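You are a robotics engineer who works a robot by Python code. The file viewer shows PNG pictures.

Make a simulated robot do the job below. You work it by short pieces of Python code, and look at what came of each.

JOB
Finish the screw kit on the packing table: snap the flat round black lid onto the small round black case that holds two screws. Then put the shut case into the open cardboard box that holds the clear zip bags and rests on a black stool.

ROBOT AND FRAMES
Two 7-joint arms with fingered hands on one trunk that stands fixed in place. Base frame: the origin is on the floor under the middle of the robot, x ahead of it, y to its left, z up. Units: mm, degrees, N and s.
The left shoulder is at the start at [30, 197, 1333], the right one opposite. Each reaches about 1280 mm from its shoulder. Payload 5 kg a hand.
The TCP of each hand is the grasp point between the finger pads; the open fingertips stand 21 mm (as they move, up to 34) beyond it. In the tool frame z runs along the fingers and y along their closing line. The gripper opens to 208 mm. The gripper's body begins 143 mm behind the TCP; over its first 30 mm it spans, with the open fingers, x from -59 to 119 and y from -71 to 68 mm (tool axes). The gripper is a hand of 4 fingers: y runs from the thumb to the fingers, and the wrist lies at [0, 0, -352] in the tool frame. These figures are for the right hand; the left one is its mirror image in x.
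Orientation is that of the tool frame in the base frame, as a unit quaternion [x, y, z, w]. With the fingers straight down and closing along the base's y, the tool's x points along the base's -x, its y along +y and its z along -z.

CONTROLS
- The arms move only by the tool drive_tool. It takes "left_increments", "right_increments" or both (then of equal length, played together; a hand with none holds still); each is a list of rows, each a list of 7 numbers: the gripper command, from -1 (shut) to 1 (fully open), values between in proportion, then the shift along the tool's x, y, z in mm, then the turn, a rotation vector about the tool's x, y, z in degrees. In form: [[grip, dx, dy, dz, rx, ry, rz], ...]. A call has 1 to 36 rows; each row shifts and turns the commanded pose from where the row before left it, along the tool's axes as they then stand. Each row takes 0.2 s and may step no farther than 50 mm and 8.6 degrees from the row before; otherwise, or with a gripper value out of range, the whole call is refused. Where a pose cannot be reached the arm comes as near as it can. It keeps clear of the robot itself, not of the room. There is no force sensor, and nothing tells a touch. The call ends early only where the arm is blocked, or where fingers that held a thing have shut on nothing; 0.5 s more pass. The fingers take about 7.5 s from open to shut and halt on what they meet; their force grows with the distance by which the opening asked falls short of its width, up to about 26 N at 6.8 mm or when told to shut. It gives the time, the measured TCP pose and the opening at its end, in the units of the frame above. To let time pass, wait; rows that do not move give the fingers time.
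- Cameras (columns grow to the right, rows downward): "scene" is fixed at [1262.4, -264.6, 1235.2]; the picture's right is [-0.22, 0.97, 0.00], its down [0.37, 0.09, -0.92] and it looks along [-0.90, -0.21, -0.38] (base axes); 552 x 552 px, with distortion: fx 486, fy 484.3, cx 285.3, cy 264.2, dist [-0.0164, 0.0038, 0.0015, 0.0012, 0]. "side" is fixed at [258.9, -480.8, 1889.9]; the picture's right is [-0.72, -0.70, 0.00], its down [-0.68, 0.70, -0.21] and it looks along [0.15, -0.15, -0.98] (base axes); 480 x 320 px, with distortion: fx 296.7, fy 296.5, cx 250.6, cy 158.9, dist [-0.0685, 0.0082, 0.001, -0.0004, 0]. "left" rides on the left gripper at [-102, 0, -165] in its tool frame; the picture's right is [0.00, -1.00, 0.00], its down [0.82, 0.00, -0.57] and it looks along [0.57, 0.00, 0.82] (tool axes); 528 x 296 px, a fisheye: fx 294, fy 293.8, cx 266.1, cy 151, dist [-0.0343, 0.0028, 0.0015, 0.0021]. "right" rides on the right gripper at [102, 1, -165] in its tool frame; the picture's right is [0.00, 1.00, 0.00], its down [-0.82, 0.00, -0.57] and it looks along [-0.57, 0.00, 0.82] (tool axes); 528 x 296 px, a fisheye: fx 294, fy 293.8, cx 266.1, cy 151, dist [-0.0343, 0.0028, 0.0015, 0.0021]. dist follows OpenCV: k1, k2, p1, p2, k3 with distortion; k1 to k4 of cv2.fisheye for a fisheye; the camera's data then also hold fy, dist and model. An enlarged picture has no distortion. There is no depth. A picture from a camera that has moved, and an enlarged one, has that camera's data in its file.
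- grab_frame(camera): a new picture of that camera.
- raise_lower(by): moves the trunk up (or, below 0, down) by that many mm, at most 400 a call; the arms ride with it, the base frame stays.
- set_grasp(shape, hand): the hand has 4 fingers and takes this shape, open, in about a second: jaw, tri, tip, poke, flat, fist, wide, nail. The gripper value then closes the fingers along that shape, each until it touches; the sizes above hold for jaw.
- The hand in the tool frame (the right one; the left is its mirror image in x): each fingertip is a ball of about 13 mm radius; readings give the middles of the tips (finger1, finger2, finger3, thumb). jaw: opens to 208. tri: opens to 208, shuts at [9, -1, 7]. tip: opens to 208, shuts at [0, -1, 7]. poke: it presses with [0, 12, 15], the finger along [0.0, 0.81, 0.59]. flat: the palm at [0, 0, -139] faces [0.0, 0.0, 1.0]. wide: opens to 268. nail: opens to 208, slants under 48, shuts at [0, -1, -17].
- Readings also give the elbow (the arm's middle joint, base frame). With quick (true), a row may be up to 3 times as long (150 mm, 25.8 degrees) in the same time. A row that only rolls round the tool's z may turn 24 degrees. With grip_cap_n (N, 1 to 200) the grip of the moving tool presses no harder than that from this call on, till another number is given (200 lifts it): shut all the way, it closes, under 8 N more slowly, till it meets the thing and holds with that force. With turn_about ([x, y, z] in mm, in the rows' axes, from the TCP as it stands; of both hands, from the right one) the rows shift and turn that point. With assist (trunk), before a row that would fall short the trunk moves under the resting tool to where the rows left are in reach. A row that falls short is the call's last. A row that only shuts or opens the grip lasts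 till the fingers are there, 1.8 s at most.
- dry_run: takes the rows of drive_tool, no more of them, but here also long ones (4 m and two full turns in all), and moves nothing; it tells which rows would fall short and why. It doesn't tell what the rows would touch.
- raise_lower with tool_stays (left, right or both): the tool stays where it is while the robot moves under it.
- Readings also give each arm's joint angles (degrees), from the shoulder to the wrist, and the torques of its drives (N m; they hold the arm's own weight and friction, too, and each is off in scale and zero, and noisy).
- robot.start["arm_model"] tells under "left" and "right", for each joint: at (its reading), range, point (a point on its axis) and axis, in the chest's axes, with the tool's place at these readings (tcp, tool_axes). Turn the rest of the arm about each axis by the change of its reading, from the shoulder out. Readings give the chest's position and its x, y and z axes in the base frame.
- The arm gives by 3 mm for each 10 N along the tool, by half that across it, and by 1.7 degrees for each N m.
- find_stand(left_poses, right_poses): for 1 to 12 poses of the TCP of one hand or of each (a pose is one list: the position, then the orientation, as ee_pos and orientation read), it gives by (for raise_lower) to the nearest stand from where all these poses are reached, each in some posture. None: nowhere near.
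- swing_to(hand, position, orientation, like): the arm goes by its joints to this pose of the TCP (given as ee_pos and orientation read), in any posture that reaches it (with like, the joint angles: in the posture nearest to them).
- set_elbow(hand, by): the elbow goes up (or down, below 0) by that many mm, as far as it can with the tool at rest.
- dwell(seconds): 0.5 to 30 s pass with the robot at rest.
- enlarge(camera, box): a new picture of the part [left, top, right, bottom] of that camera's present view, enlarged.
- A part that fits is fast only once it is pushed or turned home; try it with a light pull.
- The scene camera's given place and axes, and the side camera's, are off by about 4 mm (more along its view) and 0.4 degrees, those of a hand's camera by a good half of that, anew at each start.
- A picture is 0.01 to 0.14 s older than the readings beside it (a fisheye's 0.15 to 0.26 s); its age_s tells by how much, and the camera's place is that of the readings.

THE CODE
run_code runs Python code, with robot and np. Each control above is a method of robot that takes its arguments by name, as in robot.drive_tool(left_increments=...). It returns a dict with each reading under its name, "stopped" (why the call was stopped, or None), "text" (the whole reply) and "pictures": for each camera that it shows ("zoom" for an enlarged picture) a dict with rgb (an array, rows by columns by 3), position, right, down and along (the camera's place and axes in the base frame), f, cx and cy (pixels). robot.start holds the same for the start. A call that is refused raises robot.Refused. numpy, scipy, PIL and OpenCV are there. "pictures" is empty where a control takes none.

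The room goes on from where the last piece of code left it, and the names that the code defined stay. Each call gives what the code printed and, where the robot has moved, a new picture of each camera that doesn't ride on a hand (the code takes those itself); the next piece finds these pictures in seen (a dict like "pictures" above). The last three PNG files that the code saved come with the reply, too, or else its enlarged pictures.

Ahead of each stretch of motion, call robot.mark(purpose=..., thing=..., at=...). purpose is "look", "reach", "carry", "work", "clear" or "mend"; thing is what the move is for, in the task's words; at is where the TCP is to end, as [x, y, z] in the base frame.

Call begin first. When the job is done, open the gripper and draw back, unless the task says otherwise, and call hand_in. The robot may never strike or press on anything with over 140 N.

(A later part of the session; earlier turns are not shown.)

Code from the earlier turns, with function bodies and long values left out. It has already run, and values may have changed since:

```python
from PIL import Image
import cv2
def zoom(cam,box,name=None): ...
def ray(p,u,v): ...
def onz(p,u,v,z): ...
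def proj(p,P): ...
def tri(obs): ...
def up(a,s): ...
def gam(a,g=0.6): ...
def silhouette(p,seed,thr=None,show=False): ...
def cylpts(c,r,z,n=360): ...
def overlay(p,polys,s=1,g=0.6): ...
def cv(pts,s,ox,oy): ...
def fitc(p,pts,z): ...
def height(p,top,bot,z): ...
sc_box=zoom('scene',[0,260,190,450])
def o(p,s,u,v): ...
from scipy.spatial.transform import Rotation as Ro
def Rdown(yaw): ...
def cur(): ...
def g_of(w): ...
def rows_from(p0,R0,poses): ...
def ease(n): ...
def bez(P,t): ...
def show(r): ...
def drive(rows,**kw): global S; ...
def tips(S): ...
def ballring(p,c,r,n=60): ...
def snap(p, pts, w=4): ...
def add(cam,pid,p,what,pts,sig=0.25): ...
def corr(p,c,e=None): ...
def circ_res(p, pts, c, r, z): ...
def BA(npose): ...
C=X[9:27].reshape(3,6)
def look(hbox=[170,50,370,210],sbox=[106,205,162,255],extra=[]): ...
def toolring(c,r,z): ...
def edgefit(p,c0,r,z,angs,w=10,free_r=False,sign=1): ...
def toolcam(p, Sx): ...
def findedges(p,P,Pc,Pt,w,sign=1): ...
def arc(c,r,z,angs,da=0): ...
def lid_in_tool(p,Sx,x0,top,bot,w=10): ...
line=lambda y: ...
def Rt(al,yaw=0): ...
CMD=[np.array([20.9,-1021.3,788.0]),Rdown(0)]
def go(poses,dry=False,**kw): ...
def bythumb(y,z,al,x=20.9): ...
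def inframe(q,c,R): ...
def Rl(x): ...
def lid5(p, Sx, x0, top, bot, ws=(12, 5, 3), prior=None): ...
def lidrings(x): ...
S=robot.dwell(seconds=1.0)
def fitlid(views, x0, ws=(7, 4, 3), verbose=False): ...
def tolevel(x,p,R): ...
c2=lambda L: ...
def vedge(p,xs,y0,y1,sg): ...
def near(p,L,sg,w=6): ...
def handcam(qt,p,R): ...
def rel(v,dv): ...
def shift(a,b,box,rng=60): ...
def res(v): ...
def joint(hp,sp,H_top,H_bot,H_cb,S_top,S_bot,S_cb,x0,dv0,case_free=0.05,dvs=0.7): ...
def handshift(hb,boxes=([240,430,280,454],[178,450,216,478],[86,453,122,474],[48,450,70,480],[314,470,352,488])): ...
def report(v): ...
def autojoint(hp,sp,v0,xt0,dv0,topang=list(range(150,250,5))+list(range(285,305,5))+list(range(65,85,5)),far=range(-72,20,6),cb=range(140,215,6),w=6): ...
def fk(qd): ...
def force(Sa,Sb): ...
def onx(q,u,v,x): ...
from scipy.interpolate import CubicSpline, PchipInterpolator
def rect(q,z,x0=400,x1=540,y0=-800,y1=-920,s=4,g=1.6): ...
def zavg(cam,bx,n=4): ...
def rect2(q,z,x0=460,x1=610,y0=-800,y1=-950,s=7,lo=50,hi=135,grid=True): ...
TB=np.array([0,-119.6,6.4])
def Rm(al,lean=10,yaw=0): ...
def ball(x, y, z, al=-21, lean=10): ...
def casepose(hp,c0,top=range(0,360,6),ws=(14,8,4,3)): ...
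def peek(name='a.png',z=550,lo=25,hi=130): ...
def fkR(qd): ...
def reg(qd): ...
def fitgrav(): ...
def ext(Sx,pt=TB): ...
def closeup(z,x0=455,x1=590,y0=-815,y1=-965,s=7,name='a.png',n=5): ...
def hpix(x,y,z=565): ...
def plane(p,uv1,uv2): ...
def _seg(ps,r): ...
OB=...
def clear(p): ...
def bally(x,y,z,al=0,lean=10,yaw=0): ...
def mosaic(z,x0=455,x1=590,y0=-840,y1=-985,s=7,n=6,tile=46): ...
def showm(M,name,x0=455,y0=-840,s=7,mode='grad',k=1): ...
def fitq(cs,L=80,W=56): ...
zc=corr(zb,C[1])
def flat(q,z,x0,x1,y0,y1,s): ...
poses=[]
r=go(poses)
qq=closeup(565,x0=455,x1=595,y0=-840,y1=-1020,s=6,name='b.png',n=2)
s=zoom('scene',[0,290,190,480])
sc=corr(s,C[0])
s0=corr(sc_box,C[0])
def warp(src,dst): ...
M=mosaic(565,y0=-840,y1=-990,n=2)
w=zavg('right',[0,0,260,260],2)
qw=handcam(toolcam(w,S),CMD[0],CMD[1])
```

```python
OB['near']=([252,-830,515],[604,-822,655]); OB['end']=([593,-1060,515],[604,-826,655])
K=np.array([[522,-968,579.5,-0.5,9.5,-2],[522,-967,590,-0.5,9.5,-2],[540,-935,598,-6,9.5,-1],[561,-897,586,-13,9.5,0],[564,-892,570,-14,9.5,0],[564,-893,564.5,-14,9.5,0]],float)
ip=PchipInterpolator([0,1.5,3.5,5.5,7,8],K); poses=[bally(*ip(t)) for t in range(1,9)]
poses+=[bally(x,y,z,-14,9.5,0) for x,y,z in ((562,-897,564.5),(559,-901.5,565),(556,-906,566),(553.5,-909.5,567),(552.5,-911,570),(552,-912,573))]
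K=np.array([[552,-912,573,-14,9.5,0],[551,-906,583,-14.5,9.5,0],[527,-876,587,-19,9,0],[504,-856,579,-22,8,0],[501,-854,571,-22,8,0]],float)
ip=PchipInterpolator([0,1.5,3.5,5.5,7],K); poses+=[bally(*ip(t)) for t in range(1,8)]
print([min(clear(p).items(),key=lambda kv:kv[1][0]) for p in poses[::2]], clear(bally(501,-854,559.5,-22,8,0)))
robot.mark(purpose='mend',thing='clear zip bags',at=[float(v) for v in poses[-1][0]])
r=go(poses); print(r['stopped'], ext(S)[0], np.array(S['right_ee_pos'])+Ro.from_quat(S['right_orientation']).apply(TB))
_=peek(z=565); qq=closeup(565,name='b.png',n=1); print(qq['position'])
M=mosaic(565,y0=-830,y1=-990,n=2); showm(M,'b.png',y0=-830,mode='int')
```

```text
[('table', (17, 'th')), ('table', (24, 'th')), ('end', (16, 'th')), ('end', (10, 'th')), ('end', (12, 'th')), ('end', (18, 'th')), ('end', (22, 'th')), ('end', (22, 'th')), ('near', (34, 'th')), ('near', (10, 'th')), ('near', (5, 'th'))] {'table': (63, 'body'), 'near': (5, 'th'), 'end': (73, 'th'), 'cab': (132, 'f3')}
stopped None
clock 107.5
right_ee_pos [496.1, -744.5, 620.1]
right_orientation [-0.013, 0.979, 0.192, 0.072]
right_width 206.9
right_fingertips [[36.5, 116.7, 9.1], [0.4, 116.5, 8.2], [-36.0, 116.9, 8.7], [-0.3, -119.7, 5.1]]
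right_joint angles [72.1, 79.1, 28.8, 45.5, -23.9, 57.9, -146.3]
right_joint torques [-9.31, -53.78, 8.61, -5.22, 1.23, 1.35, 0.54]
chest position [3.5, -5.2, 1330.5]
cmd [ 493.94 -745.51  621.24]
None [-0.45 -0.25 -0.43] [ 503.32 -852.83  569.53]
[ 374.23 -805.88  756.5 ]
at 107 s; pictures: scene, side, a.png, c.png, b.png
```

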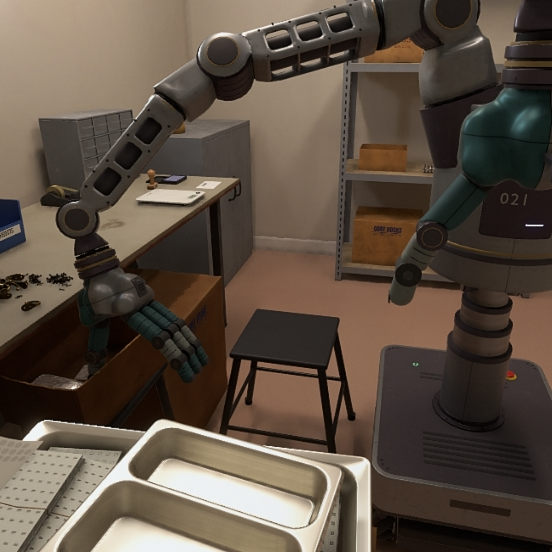

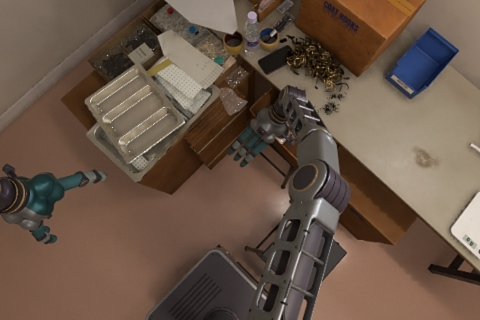

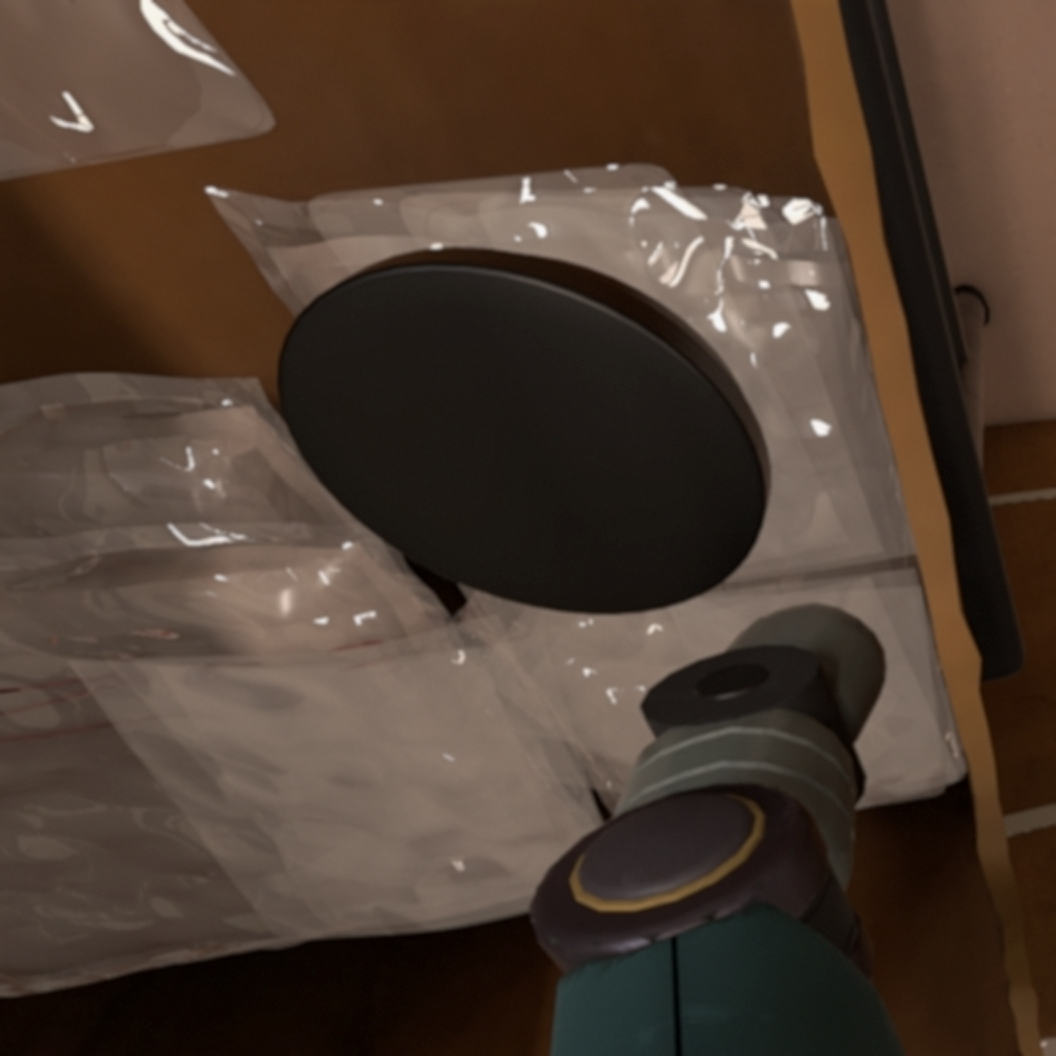

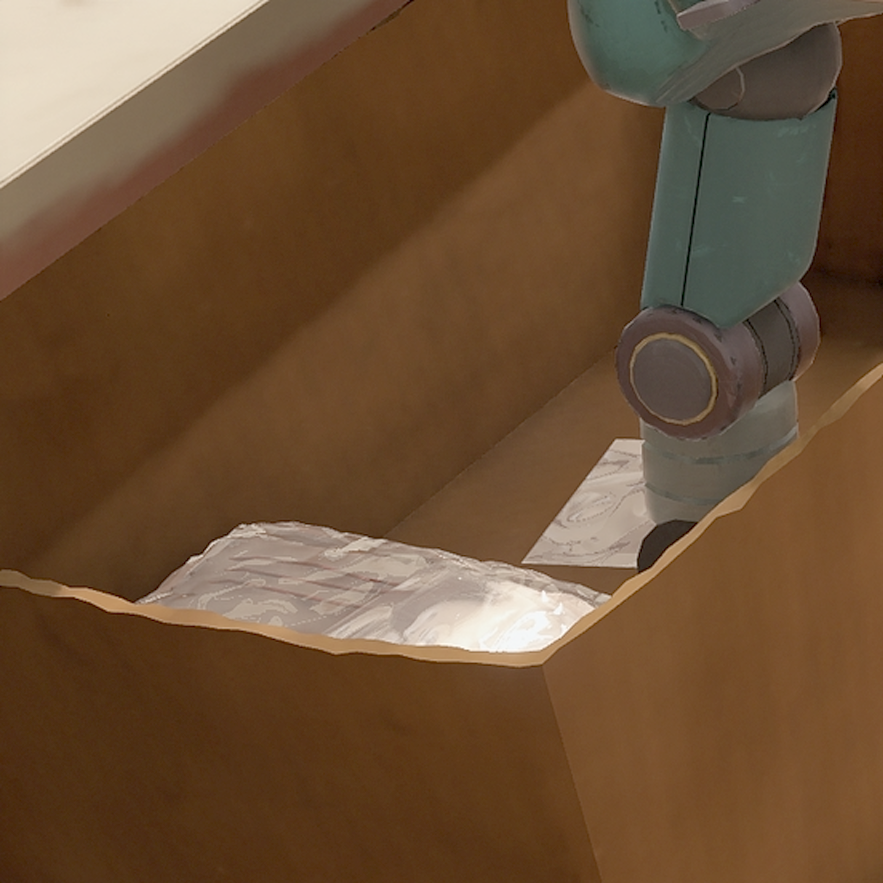

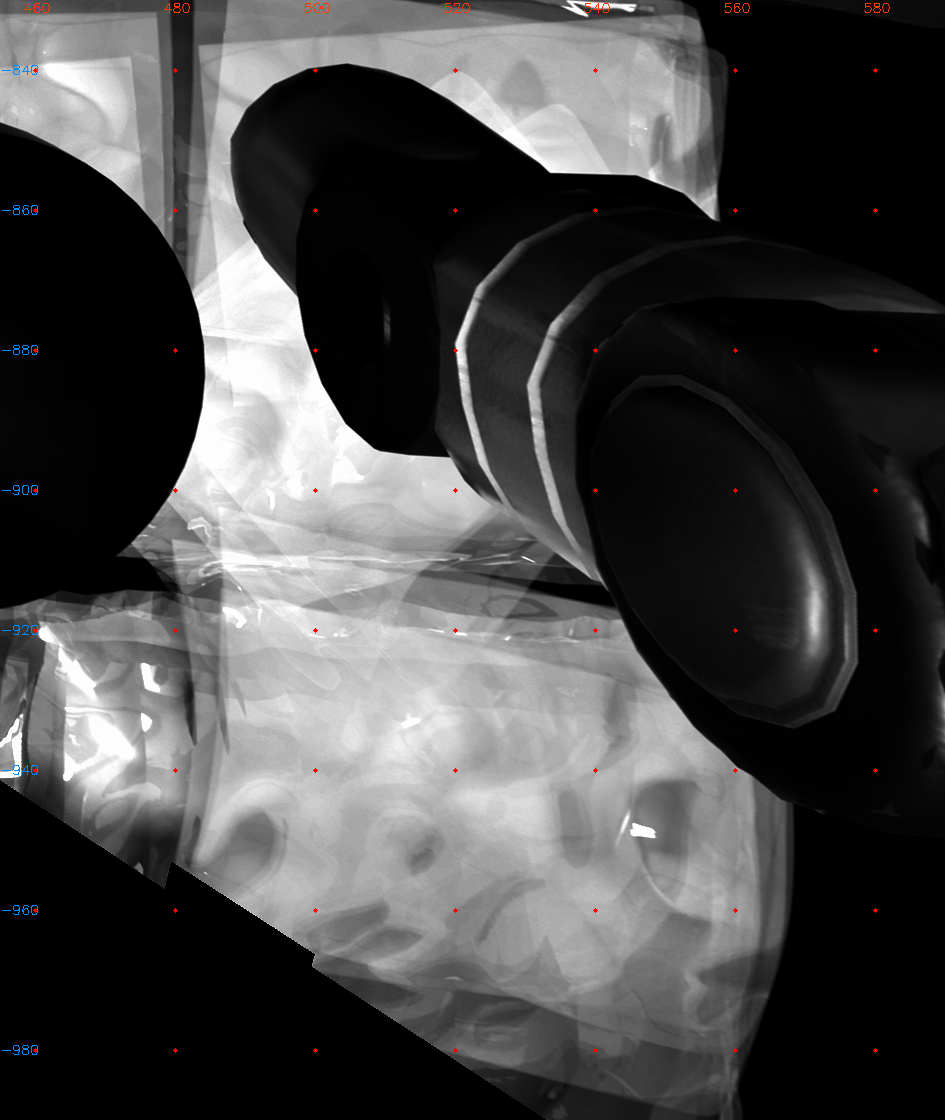

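```python
P=[(501,-854,564),(501,-854,560.8),(503,-854.5,560.5),(507,-855.3,560.5),(512,-856.3,560.5),(517,-857.3,560.5),(522,-858.3,560.5),(527,-859.5,560.5),(532,-860.8,560.5),(536,-862,560.5)]
poses=[bally(*p,-22,8,0) for p in P]
robot.mark(purpose='mend',thing='clear zip bags',at=[float(v) for v in poses[-1][0]])
r=go(poses); print(r['stopped'], ext(S)[0], np.array(S['right_ee_pos'])+Ro.from_quat(S['right_orientation']).apply(TB))
qq=closeup(565,x0=455,x1=595,y0=-820,y1=-990,s=6,name='b.png',n=2); print(qq['position'])
```

```text
stopped None
clock 109.8
right_ee_pos [531.2, -754.7, 610.5]
right_orientation [-0.012, 0.98, 0.185, 0.07]
right_width 205.9
right_fingertips [[36.5, 116.7, 9.1], [0.4, 116.5, 8.2], [-36.0, 116.9, 8.7], [0.2, -118.7, 5.2]]
right_joint angles [67.2, 84.9, 28.8, 32.1, -23.6, 63.4, -147.1]
right_joint torques [-8.79, -50.52, 5.67, -5.5, 1.0, 1.13, 0.38]
chest position [3.4, -4.5, 1330.6]
cmd [ 528.94 -753.51  610.74]
None [-1.09  0.52  5.87] [ 537.96 -863.74  561.42]
[ 409.23 -813.88  746.  ]
at 110 s; pictures: scene, side, b.png
```

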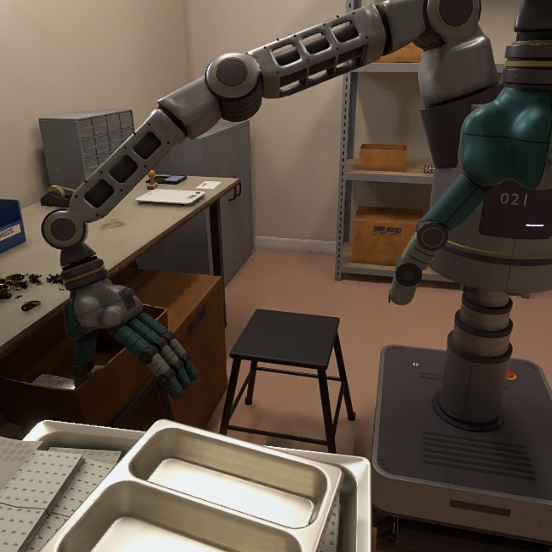

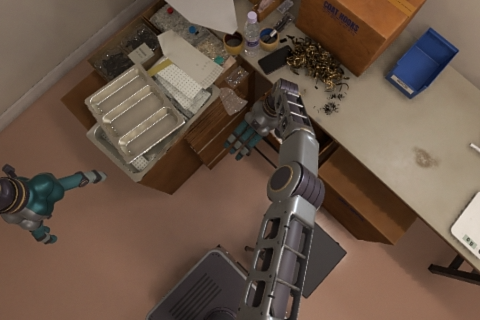

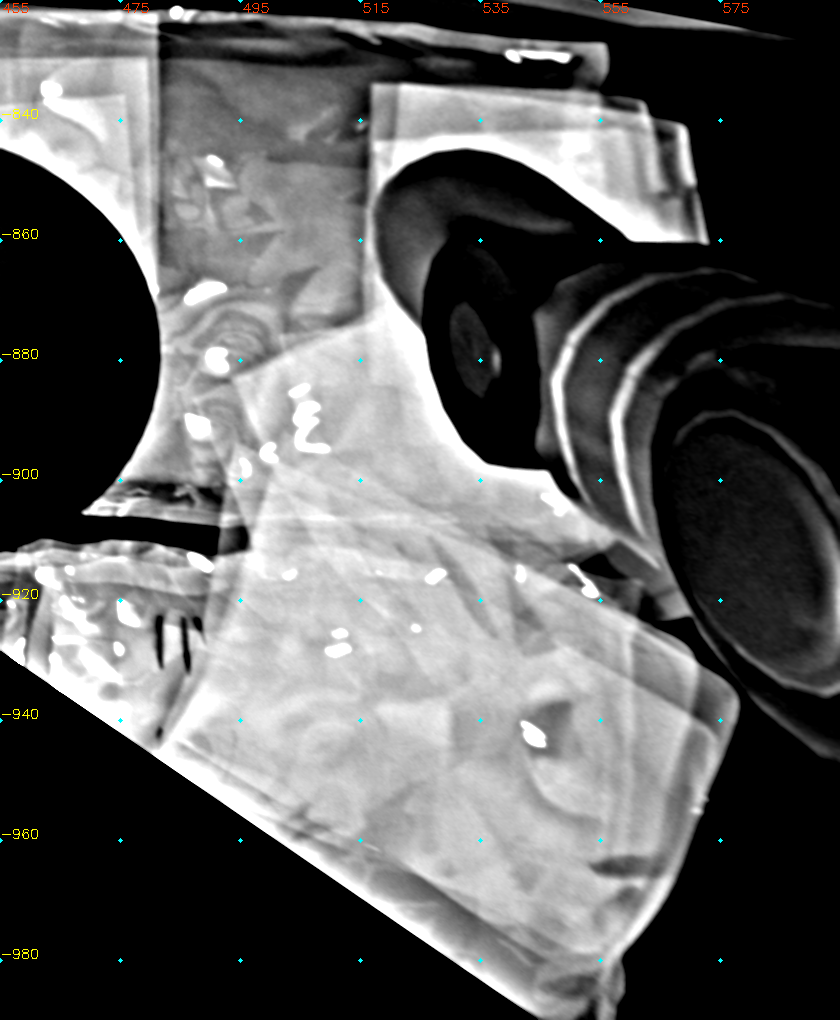

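```python
_=peek(z=565)
M=mosaic(565,x0=455,x1=605,y0=-820,y1=-990,s=6,n=2); showm(M,'b.png',y0=-820,s=6,mode='int')
```

```text
at 111 s; pictures: a.png, c.png, b.png
```

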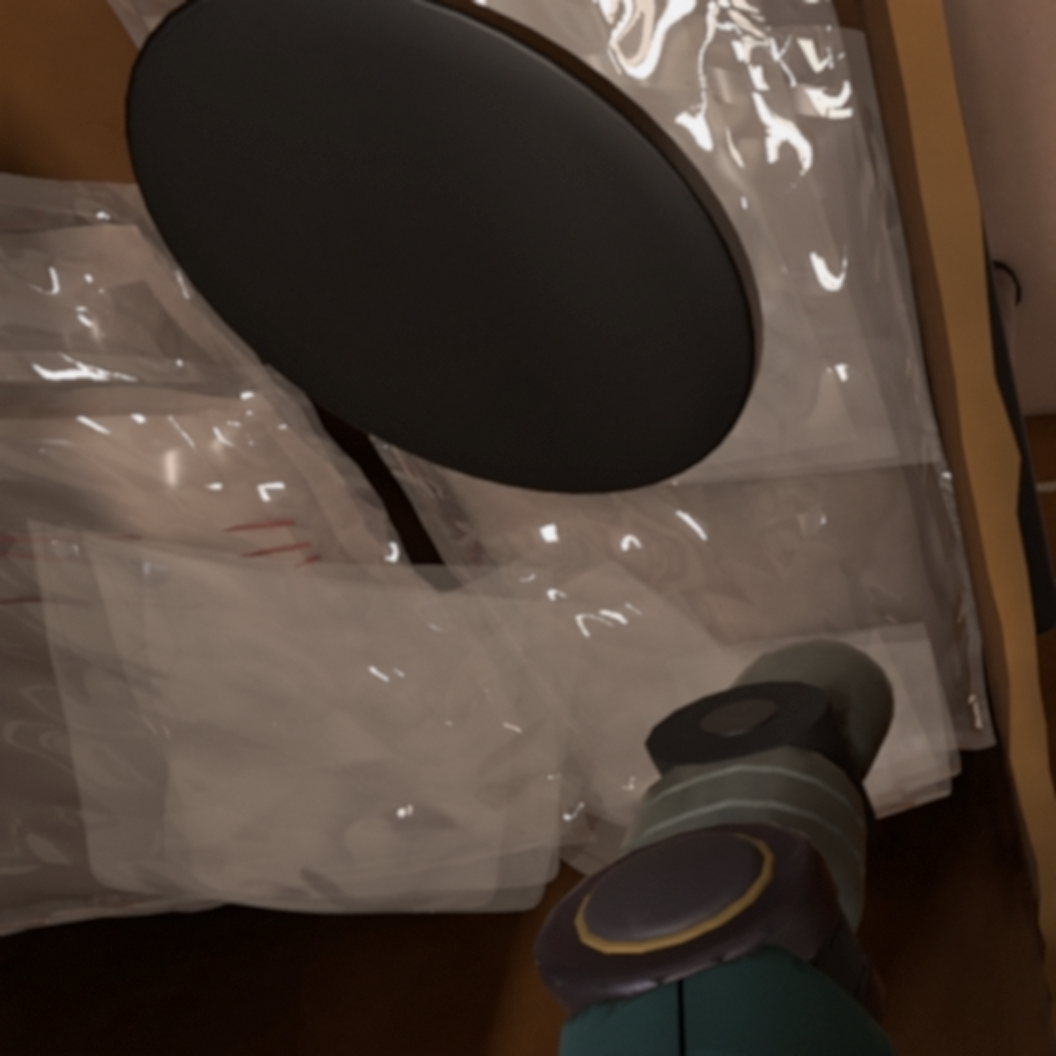

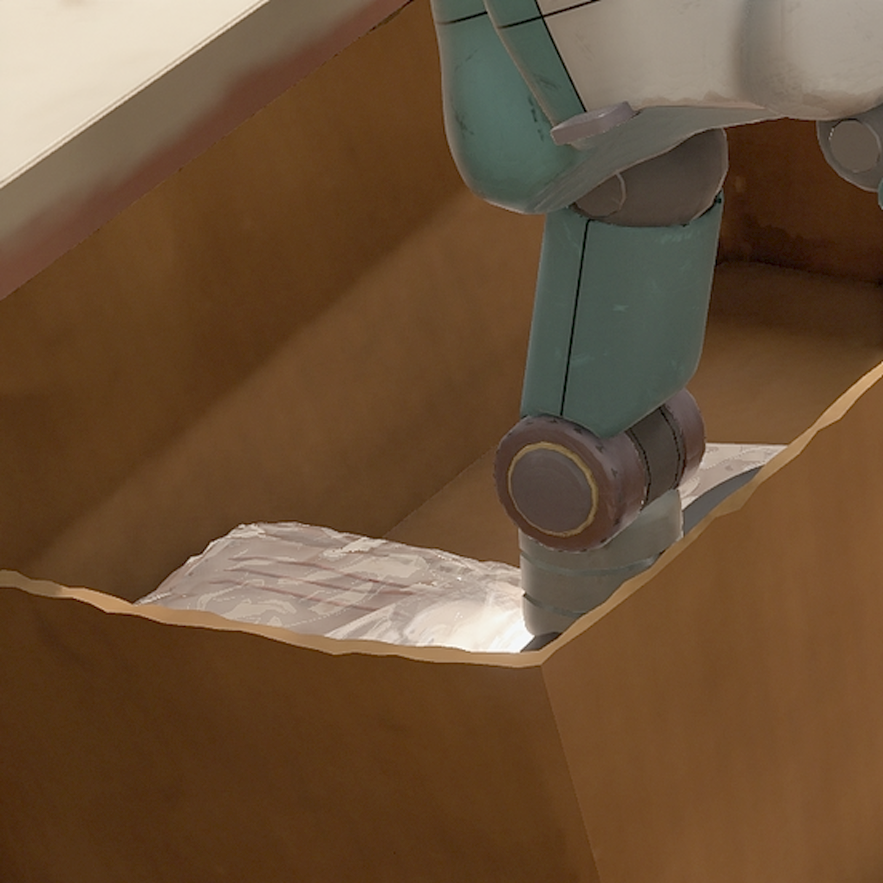

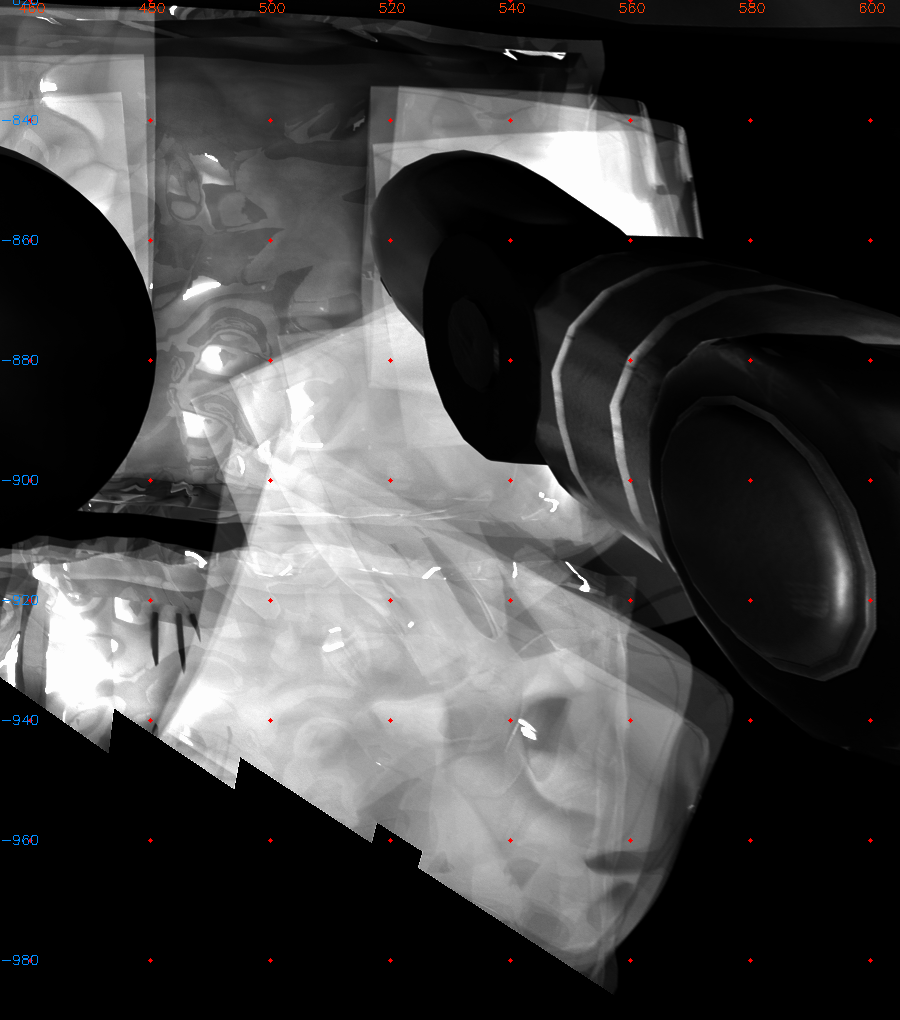

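```python
poses=[bally(536-10*t,-862-24*t,561+0.4*t,-22,8,0) for t in np.linspace(0,1,7)[1:]]
print(clear(poses[-1]))
robot.mark(purpose='mend',thing='clear zip bags',at=[float(v) for v in poses[-1][0]])
r=go(poses); print(r['stopped'], ext(S)[0], np.array(S['right_ee_pos'])+Ro.from_quat(S['right_orientation']).apply(TB))
def meas(f,*a,**k):
    sv=list(CMD); CMD[0],CMD[1]=np.array(S['right_ee_pos'],float),Ro.from_quat(S['right_orientation'])
    try: return f(*a,**k)
    finally: CMD[0],CMD[1]=sv
qq=meas(closeup,565,x0=455,x1=595,y0=-820,y1=-1010,s=5,name='b.png',n=2); print(qq['position'])
s=zoom('scene',[15,325,115,405]); Image.fromarray(gam(up(s['rgb'],1.6),.6)).save('c.png')
```

```text
{'table': (32, 'body'), 'near': (37, 'th'), 'end': (48, 'th'), 'cab': (107, 'f3')}
right hand would fall short: row 6 (row 6: the arm is stretched; short by 5.0 mm and 0.0 degrees; the last pose is in reach with the trunk moved by -50.0 mm; with assist the robot looks for a place from which the rows are in reach)
right fingertips at the last pose, as now bent (base frame): [[479.0, -665.0, 641.0], [516.0, -665.0, 647.0], [553.0, -665.0, 651.0], [528.0, -885.0, 561.0]]
Traceback (most recent call last):
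  File "code96", line 4, in <module>
    r=go(poses); print(r['stopped'], ext(S)[0], np.array(S['right_ee_pos'])+Ro.from_quat(S['right_orientation']).apply(TB))
                       ~^^^^^^^^^^^
TypeError: 'NoneType' object is not subscriptable
at 111 s; pictures: scene, side
```

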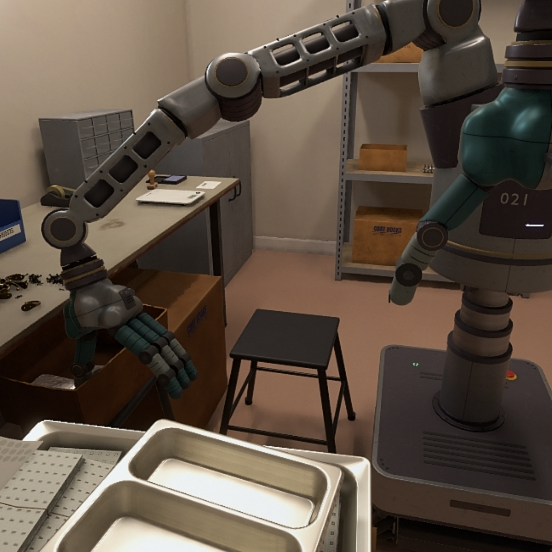

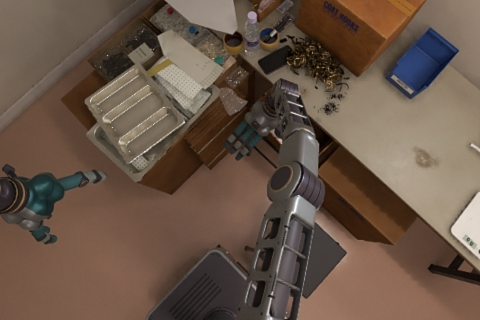

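```python
def meas(f,*a,**k):
    sv=list(CMD); CMD[0],CMD[1]=np.array(S['right_ee_pos'],float),Ro.from_quat(S['right_orientation'])
    try: return f(*a,**k)
    finally: CMD[0],CMD[1]=sv
poses=[bally(536-10*t,-862-24*t,560.7,-22+5*t,8,0) for t in np.linspace(0,1,7)[1:]]
robot.mark(purpose='mend',thing='clear zip bags',at=[float(v) for v in poses[-1][0]])
r=go(poses); print(r['stopped'], ext(S)[0], np.array(S['right_ee_pos'])+Ro.from_quat(S['right_orientation']).apply(TB))
qq=meas(closeup,565,x0=455,x1=595,y0=-820,y1=-1010,s=5,name='b.png',n=2); print(qq['position'])
s=zoom('scene',[15,325,115,405]); Image.fromarray(gam(up(s['rgb'],1.6),.6)).save('c.png')
```

```text
stopped None
clock 112.2
right_ee_pos [523.7, -773.2, 600.0]
right_orientation [-0.01, 0.987, 0.142, 0.07]
right_width 207.6
right_fingertips [[36.5, 116.7, 9.1], [0.4, 116.5, 8.2], [-36.0, 116.9, 8.7], [-0.7, -119.2, 6.3]]
right_joint angles [68.6, 81.8, 26.7, 39.6, -25.4, 55.1, -144.7]
right_joint torques [-10.02, -52.29, 6.78, -5.92, 0.89, 1.09, 0.55]
chest position [3.3, -4.8, 1330.5]
cmd [ 520.28 -773.5   601.39]
None [-0.33 -0.34  2.26] [ 529.31 -886.15  560.54]
[ 402.99 -818.51  740.16]
at 112 s; pictures: scene, side, b.png, c.png
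```

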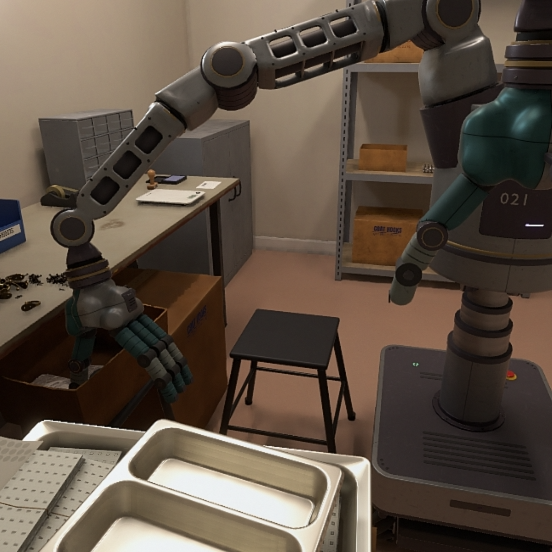

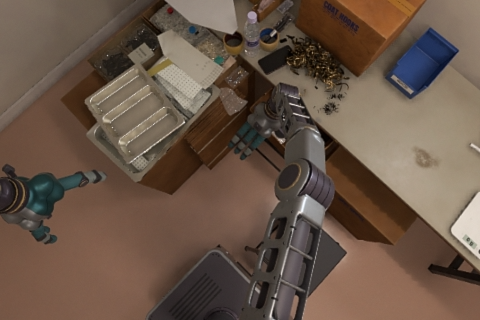

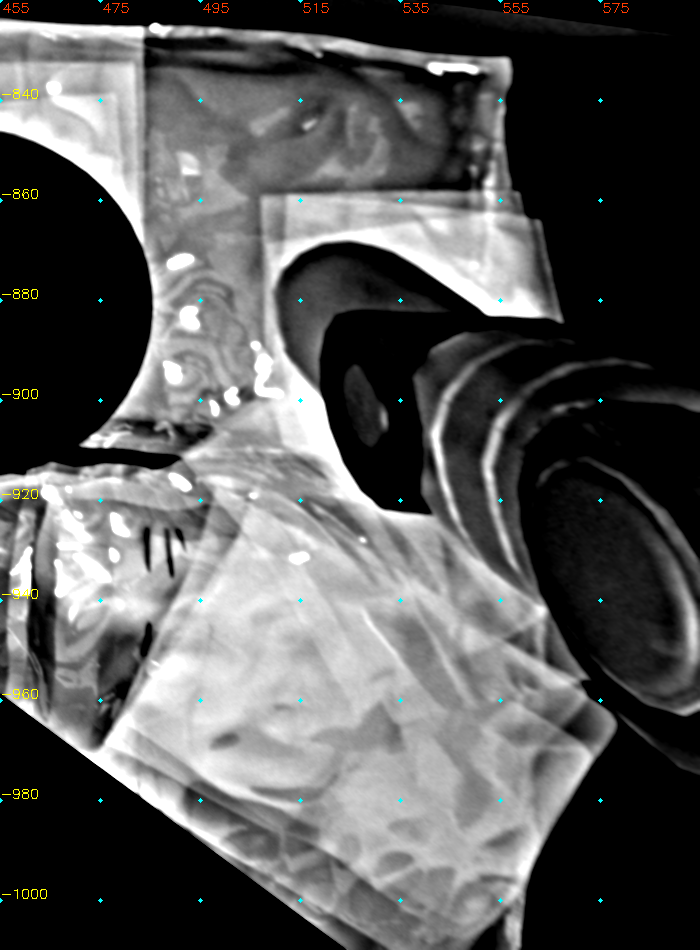

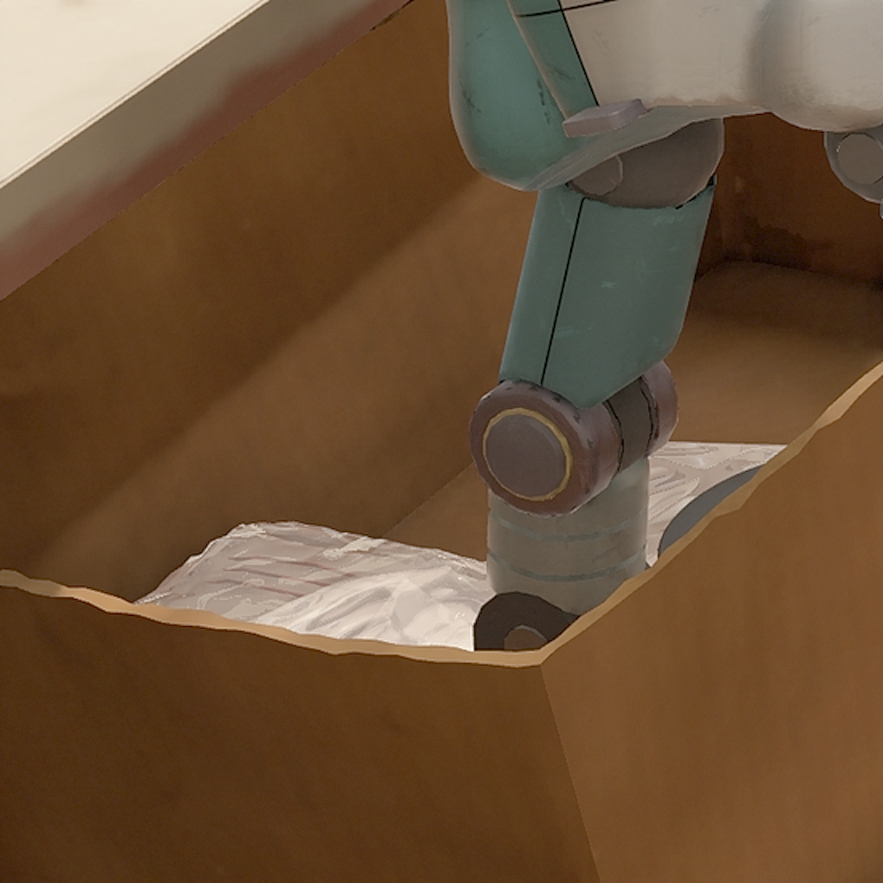

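```python
s=zavg('scene',[30,360,90,395],3); sc=corr(s,C[0]); Image.fromarray(gam(up(s['rgb'],2),1.0)).save('c.png')
M=meas(mosaic,565,x0=455,x1=595,y0=-870,y1=-1020,s=7,n=2); showm(M,'b.png',y0=-870,s=7,mode='int')
for a in [(500,-958,605,0,8,-15),(500,-958,596,0,8,-15),(500,-958,580,0,8,-15),(497,-975,580,1,8,15),(497,-975,580,3,8,15),(497,-973,592,3,8,15)]:
    p=bally(*a); print(a,clear(p), robot.dry_run(right_increments=rows_from(CMD[0],CMD[1],[p]))['text'][:22])
```

```text
(500, -958, 605, 0, 8, -15) {'table': (15, 'th'), 'near': (48, 'f3'), 'end': (52, 'f3'), 'cab': (62, 'f3')} every row is in reach

(500, -958, 596, 0, 8, -15) {'table': (19, 'th'), 'near': (44, 'f3'), 'end': (49, 'f3'), 'cab': (62, 'f3')} every row is in reach

(500, -958, 580, 0, 8, -15) {'table': (28, 'th'), 'near': (37, 'f3'), 'end': (44, 'f3'), 'cab': (62, 'f3')} every row is in reach

(497, -975, 580, 1, 8, 15) {'table': (14, 'body'), 'near': (9, 'f1'), 'end': (77, 'th'), 'cab': (161, 'th')} every row is in reach

(497, -975, 580, 3, 8, 15) {'table': (20, 'body'), 'near': (9, 'f1'), 'end': (77, 'th'), 'cab': (161, 'th')} every row is in reach

(497, -973, 592, 3, 8, 15) {'table': (17, 'th'), 'near': (17, 'f1'), 'end': (77, 'th'), 'cab': (160, 'th')} every row is in reach
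at 112 s; pictures: scene, side, c.png, b.png
```

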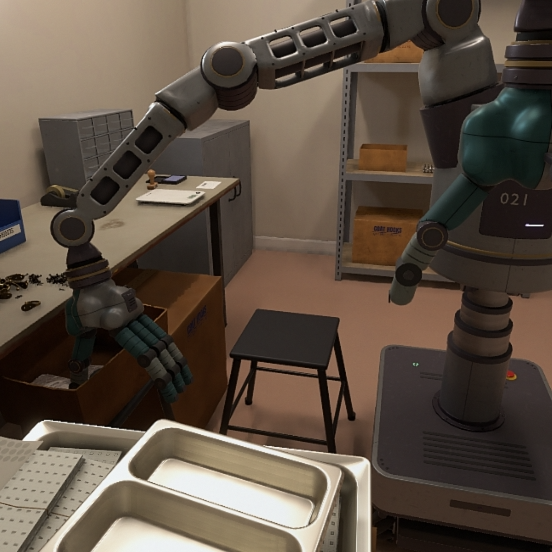

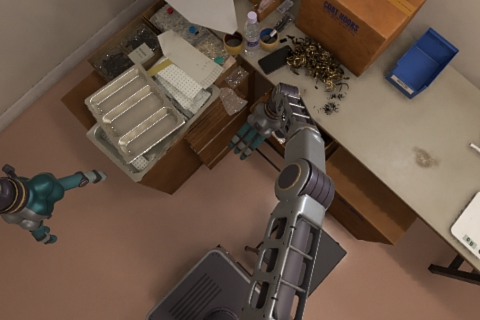

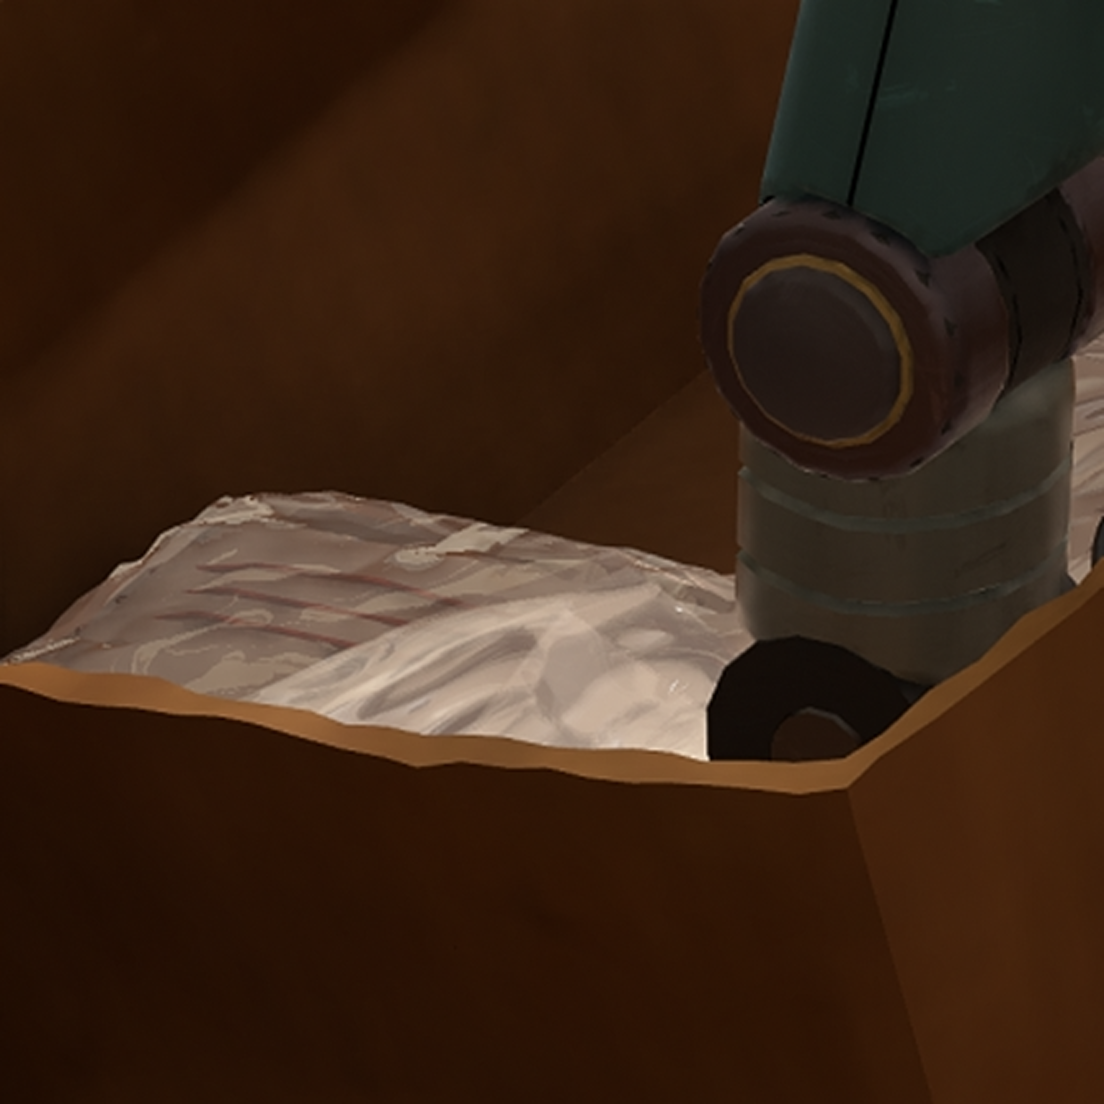

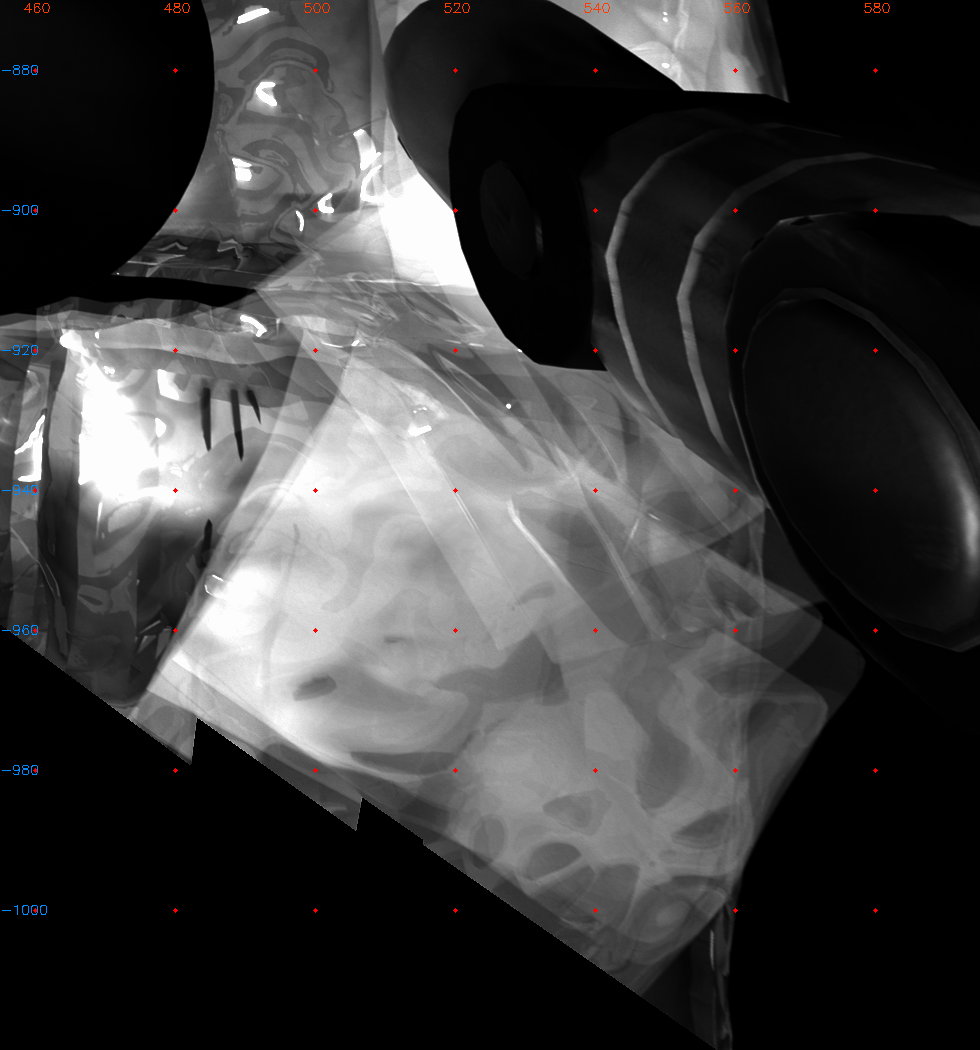

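```python
K=np.array([[526,-886,560.7,-17,8,0],[526,-884,572,-17,8,0],[516,-890,595,-14,8,-3],[502,-925,603,-6,8,-10],[498,-952,596,-1,8,-15],[498,-956,584,0,8,-16],[498,-956,580.3,0,8,-16]],float)
ip=PchipInterpolator([0,1.3,3,5,7,9,10],K); poses=[bally(*ip(t)) for t in range(1,11)]
poses+=[bally(498-1*t,-956-10*t,580.1,1*t,8,-16+16*t) for t in (0.1,.3,.55,.8,1)]
print([min(v[0] for v in clear(p).values()) for p in poses])
robot.mark(purpose='mend',thing='clear zip bags',at=[float(v) for v in poses[-1][0]])
r=go(poses); print(r['stopped'], ext(S)[0], np.array(S['right_ee_pos'])+Ro.from_quat(S['right_orientation']).apply(TB))
qq=meas(closeup,565,x0=455,x1=605,y0=-850,y1=-1020,s=6,name='b.png',n=2); print(qq['position'])
s=zoom('scene',[15,325,115,405]); Image.fromarray(gam(up(s['rgb'],1.6),.6)).save('c.png')
```

```text
[32, 35, 38, 47, 35, 26, 22, 24, 27, 29, 29, 29, 28, 27, 26]
stopped None
clock 115.7
right_ee_pos [499.2, -845.7, 583.3]
right_orientation [0.0, 0.998, -0.011, 0.069]
right_width 207.7
right_fingertips [[36.5, 116.7, 9.1], [0.4, 116.5, 8.2], [-36.0, 116.9, 8.7], [-0.4, -121.3, 6.0]]
right_joint angles [67.7, 75.0, 16.3, 54.6, -33.0, 31.3, -132.5]
right_joint torques [-9.28, -52.56, 5.84, -7.01, 0.07, -0.13, 0.48]
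chest position [3.4, -4.9, 1330.5]
cmd [ 496.4  -846.31  584.37]
None [ 0.07 -0.37  1.61] [ 499.9  -965.41  579.59]
[ 378.11 -841.86  730.24]
at 116 s; pictures: scene, side, b.png, c.png
```

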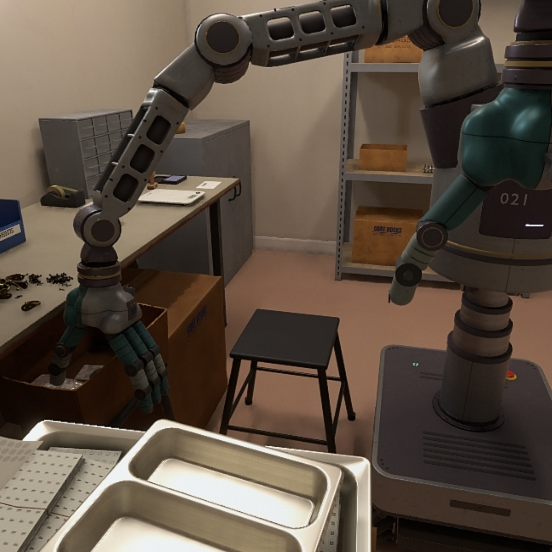

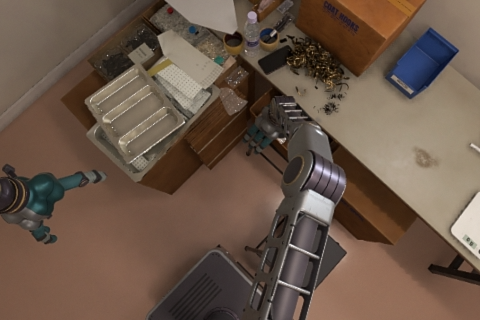

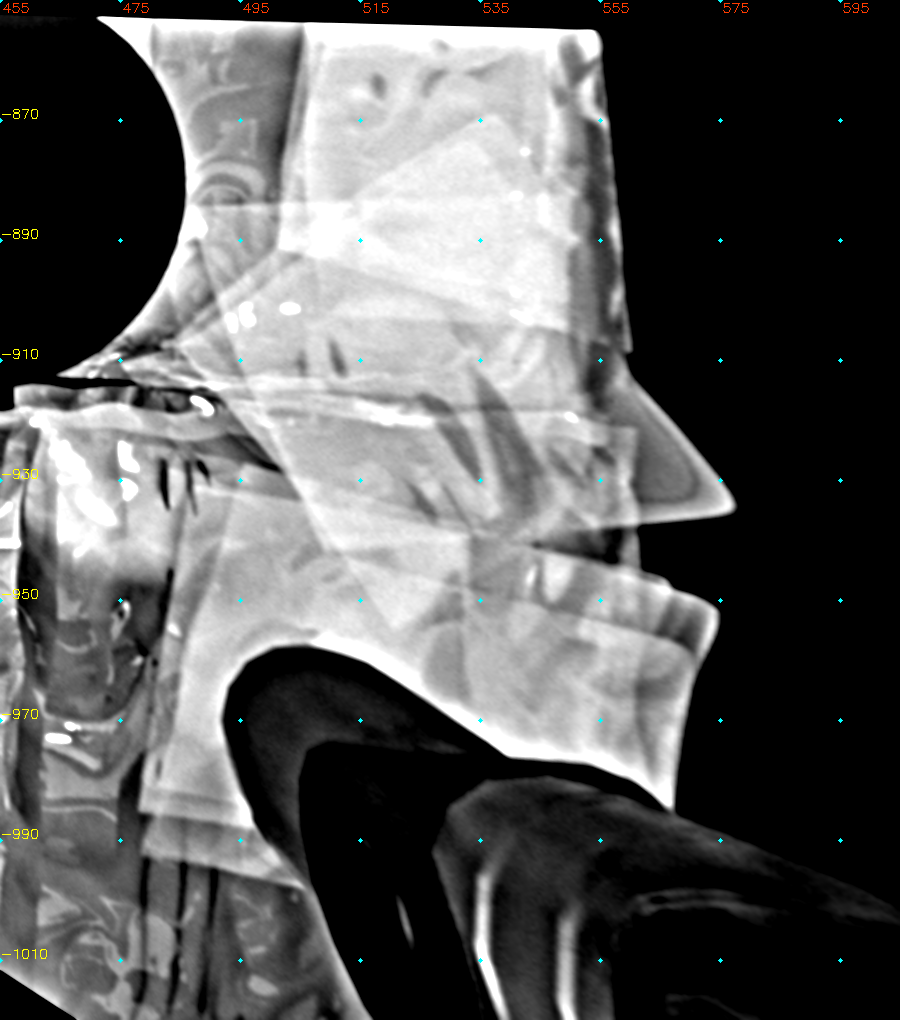

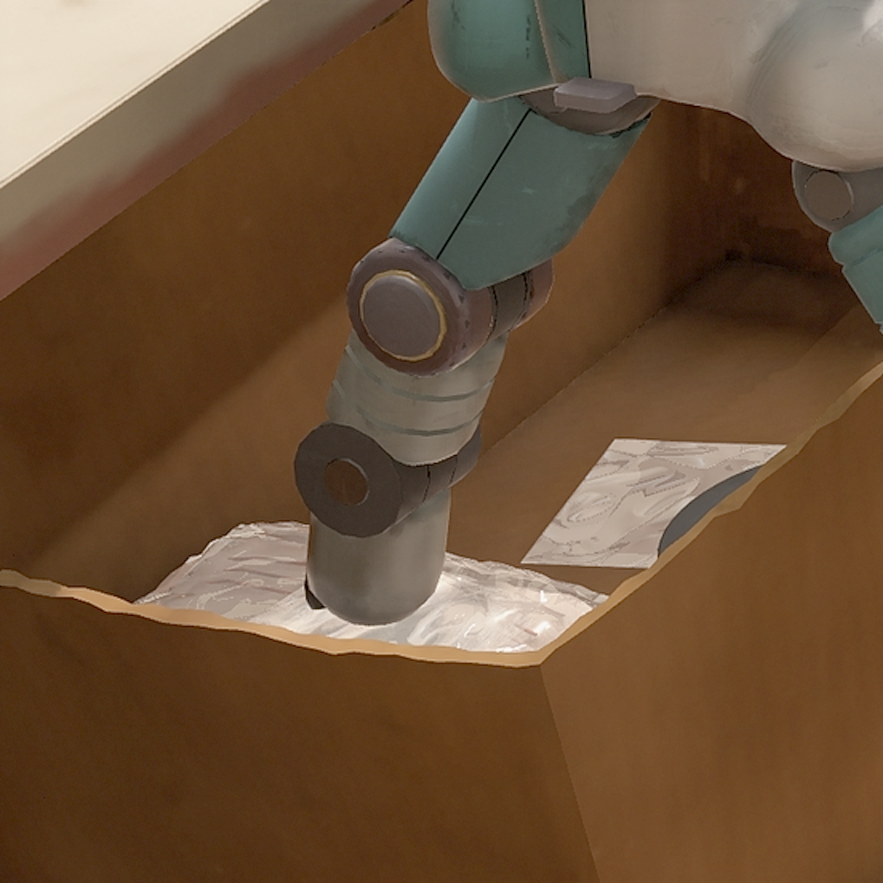

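```python
M=meas(mosaic,565,x0=460,x1=595,y0=-845,y1=-985,s=7,n=3); showm(M,'b.png',x0=460,y0=-845,s=7,mode='int'); showm(M,'c.png',x0=460,y0=-845,s=7,k=1.2)
M1,cam1=M.copy(),qq['position'].copy()
w=robot.grab_frame(camera='right')['pictures']['right']; q=handcam(toolcam(w,S),CMD[0],CMD[1]); uv=proj(q,[[470,-850,550],[600,-850,530],[600,-960,560],[470,-960,560]])
h=zavg('right',[int(uv[:,0].min()),int(uv[:,1].min()),int(uv[:,0].max()),int(uv[:,1].max())],3); Image.fromarray(gam(up(h['rgb'],2),.9)).save('a.png')
```

```text
at 128 s; pictures: b.png, c.png, a.png
```

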